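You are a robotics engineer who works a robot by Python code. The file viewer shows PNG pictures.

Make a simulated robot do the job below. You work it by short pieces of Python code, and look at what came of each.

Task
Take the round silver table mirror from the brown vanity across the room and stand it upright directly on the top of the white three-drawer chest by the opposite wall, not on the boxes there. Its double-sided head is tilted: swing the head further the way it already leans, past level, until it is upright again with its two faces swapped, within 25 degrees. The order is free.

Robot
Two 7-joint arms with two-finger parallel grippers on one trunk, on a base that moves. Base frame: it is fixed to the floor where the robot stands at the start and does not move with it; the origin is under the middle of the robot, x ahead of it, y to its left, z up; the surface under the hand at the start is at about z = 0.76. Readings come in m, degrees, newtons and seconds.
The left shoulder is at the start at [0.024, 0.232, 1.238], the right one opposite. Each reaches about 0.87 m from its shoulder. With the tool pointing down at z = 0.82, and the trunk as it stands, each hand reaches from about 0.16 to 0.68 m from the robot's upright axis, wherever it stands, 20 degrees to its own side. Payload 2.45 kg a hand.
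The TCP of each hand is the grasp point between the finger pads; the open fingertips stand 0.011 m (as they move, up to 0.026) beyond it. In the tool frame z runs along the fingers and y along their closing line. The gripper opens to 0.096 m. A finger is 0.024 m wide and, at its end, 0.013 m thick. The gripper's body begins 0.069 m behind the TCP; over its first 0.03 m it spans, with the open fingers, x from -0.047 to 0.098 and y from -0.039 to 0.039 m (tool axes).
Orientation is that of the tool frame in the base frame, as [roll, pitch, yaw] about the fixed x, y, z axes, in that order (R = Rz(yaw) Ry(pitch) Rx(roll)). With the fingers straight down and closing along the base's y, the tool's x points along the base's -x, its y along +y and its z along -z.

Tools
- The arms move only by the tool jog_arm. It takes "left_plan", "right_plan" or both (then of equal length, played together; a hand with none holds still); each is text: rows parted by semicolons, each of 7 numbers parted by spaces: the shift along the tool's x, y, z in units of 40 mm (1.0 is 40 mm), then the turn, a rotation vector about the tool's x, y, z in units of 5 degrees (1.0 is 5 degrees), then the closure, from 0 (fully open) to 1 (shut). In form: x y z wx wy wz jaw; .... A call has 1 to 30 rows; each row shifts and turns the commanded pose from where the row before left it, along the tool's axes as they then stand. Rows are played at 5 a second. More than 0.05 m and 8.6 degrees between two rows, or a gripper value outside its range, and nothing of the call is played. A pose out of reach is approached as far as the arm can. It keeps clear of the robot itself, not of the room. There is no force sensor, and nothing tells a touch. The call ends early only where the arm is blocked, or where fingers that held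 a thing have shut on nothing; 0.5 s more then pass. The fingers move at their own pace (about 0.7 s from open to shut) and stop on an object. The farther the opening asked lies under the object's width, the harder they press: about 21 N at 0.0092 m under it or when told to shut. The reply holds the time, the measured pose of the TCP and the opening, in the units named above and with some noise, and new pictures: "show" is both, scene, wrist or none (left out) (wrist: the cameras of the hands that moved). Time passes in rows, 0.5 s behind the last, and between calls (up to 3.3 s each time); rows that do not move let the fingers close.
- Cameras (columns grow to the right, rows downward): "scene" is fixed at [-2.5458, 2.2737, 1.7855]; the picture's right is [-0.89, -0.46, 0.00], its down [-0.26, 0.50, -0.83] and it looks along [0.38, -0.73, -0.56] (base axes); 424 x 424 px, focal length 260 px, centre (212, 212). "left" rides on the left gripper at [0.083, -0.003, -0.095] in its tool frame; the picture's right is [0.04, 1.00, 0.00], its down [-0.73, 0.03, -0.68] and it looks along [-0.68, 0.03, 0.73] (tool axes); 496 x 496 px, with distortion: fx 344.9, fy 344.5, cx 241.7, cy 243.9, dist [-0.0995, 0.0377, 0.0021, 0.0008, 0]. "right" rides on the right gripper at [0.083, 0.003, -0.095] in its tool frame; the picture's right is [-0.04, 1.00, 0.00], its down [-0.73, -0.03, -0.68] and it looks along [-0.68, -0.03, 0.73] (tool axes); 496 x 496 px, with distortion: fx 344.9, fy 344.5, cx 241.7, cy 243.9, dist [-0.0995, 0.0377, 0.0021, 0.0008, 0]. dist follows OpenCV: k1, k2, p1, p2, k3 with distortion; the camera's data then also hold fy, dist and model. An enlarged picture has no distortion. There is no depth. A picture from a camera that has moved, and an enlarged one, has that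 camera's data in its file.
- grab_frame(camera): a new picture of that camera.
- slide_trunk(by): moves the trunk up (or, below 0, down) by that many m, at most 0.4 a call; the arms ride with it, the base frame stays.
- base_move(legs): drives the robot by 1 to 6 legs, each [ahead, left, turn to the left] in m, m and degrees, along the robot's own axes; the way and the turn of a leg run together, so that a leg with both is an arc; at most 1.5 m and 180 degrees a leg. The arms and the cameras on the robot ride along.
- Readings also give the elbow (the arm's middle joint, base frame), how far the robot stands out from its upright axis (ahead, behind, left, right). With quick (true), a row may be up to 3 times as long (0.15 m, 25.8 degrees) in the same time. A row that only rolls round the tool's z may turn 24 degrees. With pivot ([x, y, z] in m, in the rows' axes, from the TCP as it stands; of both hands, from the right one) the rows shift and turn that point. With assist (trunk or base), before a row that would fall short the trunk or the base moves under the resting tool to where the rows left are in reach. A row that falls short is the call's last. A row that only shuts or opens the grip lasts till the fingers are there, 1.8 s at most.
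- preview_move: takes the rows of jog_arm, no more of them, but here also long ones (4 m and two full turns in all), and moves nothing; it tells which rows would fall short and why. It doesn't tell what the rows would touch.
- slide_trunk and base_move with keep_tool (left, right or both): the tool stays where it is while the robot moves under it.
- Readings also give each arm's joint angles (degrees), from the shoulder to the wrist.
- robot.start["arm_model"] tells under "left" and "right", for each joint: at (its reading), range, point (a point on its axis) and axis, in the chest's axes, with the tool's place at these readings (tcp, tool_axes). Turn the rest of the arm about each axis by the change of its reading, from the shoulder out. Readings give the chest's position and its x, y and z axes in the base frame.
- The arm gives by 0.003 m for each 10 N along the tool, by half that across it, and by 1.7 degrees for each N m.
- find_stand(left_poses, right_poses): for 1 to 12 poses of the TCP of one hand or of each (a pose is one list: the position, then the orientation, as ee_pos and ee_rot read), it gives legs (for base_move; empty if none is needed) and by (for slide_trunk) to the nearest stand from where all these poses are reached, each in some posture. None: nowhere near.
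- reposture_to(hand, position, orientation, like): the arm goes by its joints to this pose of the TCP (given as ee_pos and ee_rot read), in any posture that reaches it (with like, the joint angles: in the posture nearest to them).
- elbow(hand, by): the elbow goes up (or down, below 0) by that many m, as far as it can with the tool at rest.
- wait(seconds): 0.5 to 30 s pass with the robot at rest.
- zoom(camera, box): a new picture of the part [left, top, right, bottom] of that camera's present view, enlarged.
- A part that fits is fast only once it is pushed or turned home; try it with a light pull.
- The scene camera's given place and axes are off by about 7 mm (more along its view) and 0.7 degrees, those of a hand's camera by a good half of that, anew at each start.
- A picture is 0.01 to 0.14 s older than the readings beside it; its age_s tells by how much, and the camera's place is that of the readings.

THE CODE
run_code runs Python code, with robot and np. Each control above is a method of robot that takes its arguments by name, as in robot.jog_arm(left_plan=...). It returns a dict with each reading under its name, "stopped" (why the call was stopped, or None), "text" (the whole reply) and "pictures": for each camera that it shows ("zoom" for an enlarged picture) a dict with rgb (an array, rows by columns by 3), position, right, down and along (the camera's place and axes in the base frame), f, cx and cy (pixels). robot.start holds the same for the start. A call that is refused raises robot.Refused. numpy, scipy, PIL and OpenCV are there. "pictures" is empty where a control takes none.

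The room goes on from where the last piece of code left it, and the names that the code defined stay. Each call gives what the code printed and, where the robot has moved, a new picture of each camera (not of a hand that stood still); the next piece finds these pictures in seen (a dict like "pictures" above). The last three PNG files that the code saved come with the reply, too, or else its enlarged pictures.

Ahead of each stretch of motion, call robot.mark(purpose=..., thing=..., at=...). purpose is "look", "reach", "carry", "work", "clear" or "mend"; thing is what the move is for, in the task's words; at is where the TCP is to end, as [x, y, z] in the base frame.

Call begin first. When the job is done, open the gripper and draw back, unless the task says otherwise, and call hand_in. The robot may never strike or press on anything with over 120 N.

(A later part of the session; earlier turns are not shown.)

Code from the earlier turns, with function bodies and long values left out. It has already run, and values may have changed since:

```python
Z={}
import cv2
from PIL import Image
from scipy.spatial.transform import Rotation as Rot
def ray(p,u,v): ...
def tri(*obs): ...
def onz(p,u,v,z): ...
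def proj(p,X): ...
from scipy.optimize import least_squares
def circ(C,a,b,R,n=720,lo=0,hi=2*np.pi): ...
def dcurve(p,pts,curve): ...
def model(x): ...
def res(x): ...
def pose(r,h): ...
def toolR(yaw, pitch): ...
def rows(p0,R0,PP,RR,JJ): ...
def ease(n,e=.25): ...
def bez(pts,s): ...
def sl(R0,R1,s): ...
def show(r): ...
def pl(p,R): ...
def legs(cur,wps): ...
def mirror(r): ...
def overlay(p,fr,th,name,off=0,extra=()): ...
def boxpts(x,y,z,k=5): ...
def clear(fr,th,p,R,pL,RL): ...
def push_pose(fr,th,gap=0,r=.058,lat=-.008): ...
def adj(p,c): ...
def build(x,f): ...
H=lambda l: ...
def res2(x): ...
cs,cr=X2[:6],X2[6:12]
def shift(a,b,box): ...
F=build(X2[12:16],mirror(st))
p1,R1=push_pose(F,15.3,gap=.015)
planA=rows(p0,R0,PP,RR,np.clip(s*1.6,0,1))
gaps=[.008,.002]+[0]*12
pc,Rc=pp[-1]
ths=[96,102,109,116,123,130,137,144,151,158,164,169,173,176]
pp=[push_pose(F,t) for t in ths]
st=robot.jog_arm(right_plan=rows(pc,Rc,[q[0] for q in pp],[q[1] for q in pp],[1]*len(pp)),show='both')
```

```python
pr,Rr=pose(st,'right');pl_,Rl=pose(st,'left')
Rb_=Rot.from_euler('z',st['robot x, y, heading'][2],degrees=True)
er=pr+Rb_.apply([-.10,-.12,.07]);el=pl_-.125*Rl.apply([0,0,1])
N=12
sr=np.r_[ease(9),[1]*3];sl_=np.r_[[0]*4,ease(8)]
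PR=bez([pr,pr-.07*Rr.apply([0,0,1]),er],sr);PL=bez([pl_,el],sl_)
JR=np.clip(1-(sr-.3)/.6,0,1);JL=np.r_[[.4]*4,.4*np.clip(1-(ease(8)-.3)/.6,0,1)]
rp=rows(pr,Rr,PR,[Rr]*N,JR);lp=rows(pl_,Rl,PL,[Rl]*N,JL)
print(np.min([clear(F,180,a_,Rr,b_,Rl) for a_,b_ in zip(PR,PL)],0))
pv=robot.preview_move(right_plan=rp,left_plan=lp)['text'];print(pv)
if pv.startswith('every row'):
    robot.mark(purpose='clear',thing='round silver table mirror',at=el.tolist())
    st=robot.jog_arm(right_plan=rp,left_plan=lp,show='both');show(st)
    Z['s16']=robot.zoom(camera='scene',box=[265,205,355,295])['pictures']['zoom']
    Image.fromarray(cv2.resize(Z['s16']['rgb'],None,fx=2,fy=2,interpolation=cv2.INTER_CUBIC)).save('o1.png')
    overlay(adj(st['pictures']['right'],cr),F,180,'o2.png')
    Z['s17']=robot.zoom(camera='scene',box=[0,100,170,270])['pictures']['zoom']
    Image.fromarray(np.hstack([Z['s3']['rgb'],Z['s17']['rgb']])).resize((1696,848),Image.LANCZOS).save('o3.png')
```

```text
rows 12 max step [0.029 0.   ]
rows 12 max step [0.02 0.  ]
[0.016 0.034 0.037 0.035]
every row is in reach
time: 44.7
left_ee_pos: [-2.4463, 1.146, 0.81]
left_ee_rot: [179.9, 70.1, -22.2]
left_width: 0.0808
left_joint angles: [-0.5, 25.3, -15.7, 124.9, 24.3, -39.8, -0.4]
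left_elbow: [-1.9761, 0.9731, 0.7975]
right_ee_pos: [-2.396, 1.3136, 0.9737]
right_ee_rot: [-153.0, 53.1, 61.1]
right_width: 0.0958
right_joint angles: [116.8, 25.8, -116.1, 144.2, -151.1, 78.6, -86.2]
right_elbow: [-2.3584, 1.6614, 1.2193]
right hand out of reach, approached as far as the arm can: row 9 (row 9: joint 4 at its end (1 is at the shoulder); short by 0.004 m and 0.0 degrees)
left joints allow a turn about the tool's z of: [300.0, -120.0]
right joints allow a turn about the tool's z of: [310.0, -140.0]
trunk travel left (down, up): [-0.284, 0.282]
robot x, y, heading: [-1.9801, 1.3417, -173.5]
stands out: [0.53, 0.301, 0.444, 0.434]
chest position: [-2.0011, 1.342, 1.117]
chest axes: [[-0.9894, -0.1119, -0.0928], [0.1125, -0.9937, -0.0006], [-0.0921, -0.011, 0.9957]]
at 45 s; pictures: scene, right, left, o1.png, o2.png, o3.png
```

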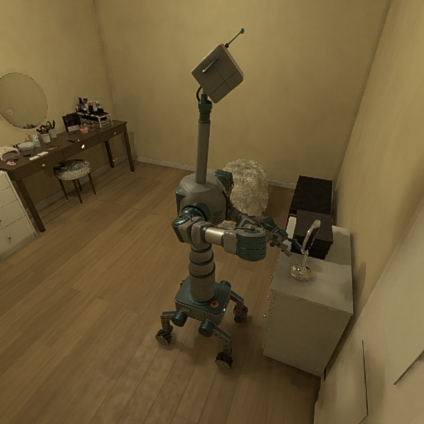

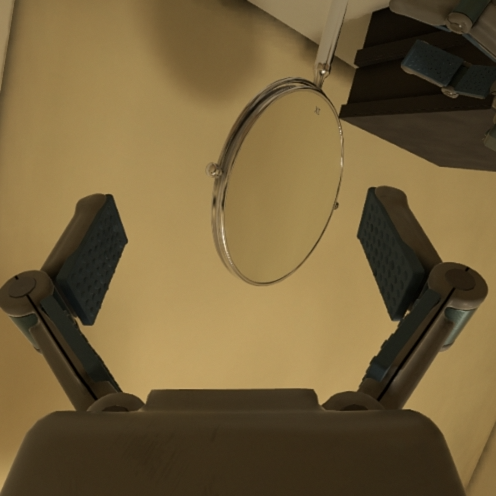

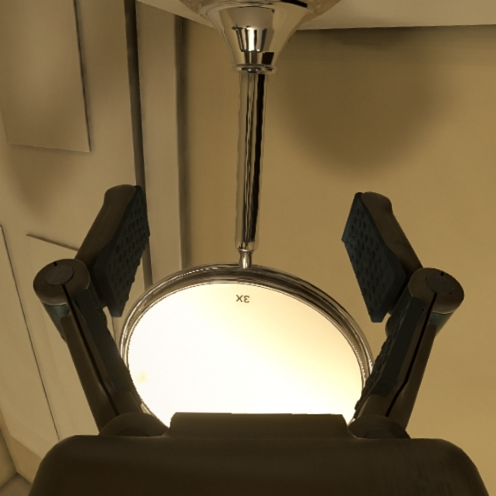

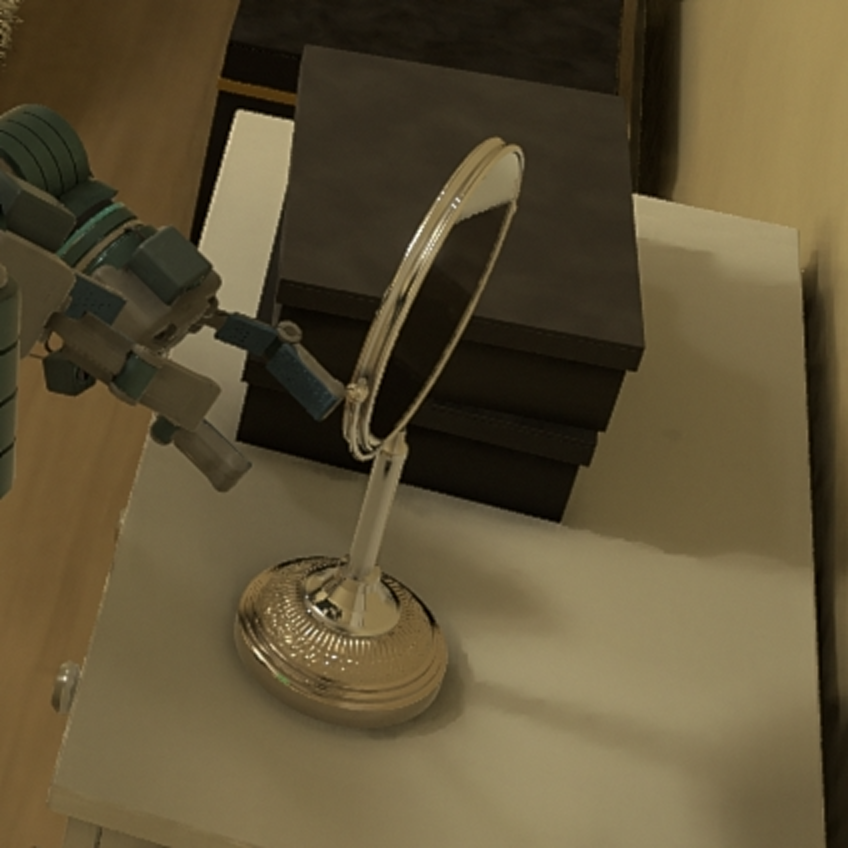

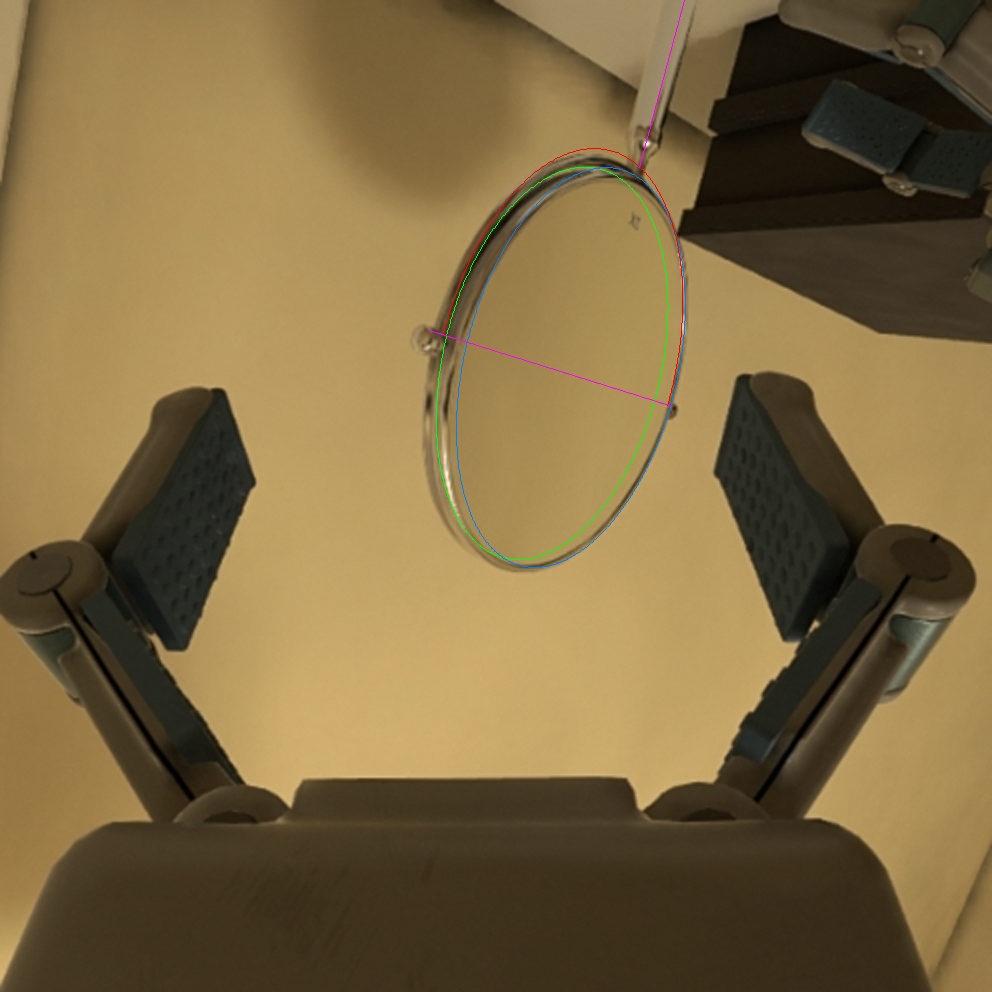

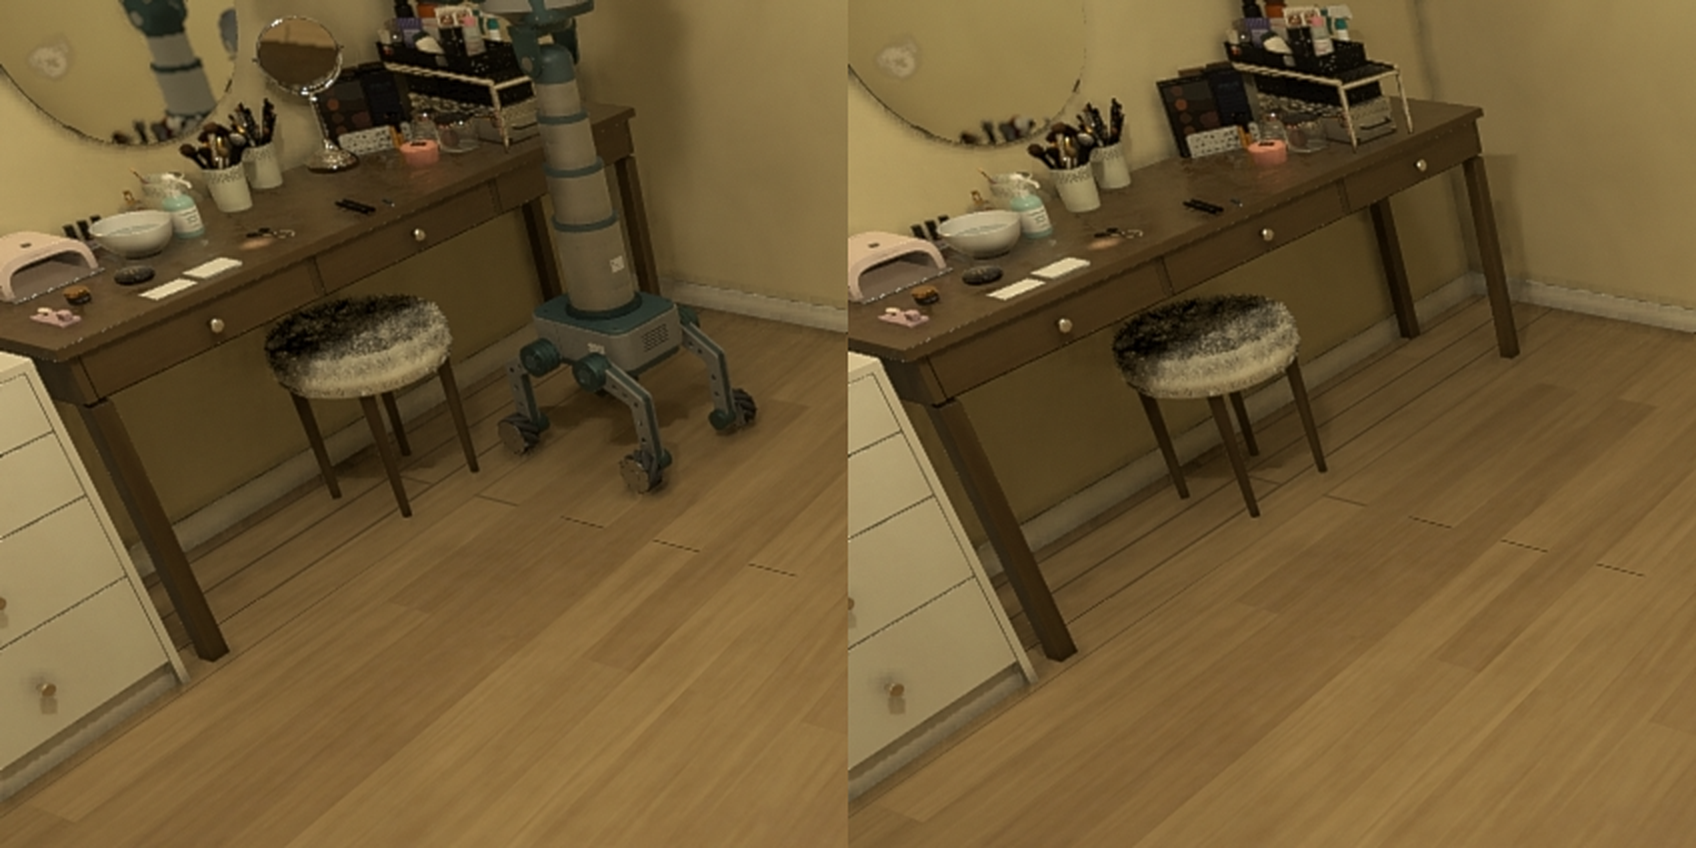

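```python
p0,R0=pose(st,'left');e=p0-.06*R0.apply([0,0,1]);s=ease(4)
robot.mark(purpose='clear',thing='round silver table mirror',at=e.tolist())
st=robot.jog_arm(left_plan=rows(p0,R0,bez([p0,e],s),[R0]*4,[0]*4),show='both');show(st)
Z['s18']=robot.zoom(camera='scene',box=[265,205,355,295])['pictures']['zoom']
p=adj(Z['s18'],cs);pts=H([(508,150),(520,170),(508,232),(470,322),(425,395),(381,438),(371,415),(388,335),(425,258),(470,186)])
def r3(x):
    C,a,n,ez=F;t=np.radians(x[0]);up=np.cos(t)*ez+np.sin(t)*n;nf=np.cos(t)*n-np.sin(t)*ez
    return np.r_[dcurve(p,pts+x[1:3],circ(C+.0055*nf,a,up,x[3])),x[1:3]/3]
print('head angle',least_squares(r3,[178,0,0,.086]).x,'head shift since release',shift(Z['s16'],Z['s18'],(200,60,275,130)))
```

```text
rows 4 max step [0.019 0.   ]
time: 46.1
left_ee_pos: [-2.3954, 1.1258, 0.831]
left_ee_rot: [-179.8, 70.1, -21.8]
left_width: 0.0955
left_joint angles: [-9.9, 30.6, -10.1, 134.8, 26.1, -39.9, 1.7]
left_elbow: [-1.9266, 0.9468, 0.8214]
right_ee_pos: [-2.3962, 1.3129, 0.9737]
right_ee_rot: [-153.0, 53.1, 61.1]
right_width: 0.0958
right_joint angles: [116.7, 25.7, -116.1, 144.1, -151.1, 78.6, -86.2]
right_elbow: [-2.3606, 1.6594, 1.2224]
left joints allow a turn about the tool's z of: [290.0, -140.0]
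trunk travel left (down, up): [-0.284, 0.282]
robot x, y, heading: [-1.9802, 1.3417, -173.5]
stands out: [0.478, 0.301, 0.477, 0.434]
chest position: [-2.0009, 1.3417, 1.117]
chest axes: [[-0.9894, -0.1119, -0.0926], [0.1125, -0.9937, -0.0008], [-0.0919, -0.0112, 0.9957]]
head angle [179.2229  -2.5087   1.8753   0.0834] head shift since release [-0.0021 -0.0007]
at 46 s; pictures: scene, left, 092_zoom.png
```

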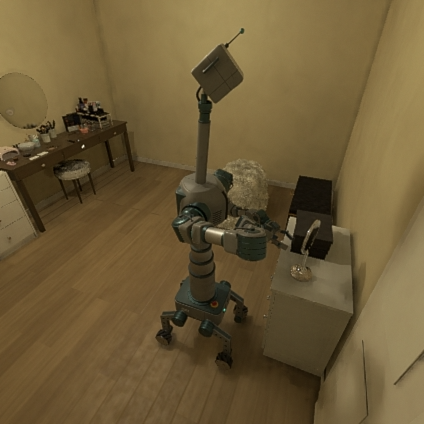

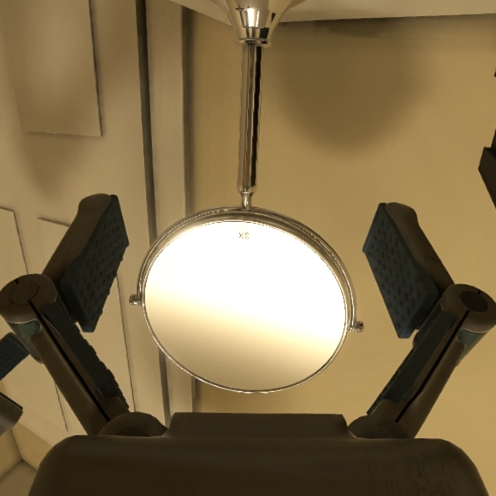

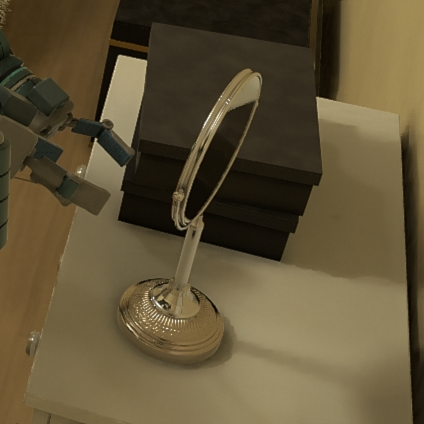

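Request:
hand_in()

```text
Handed in.
```

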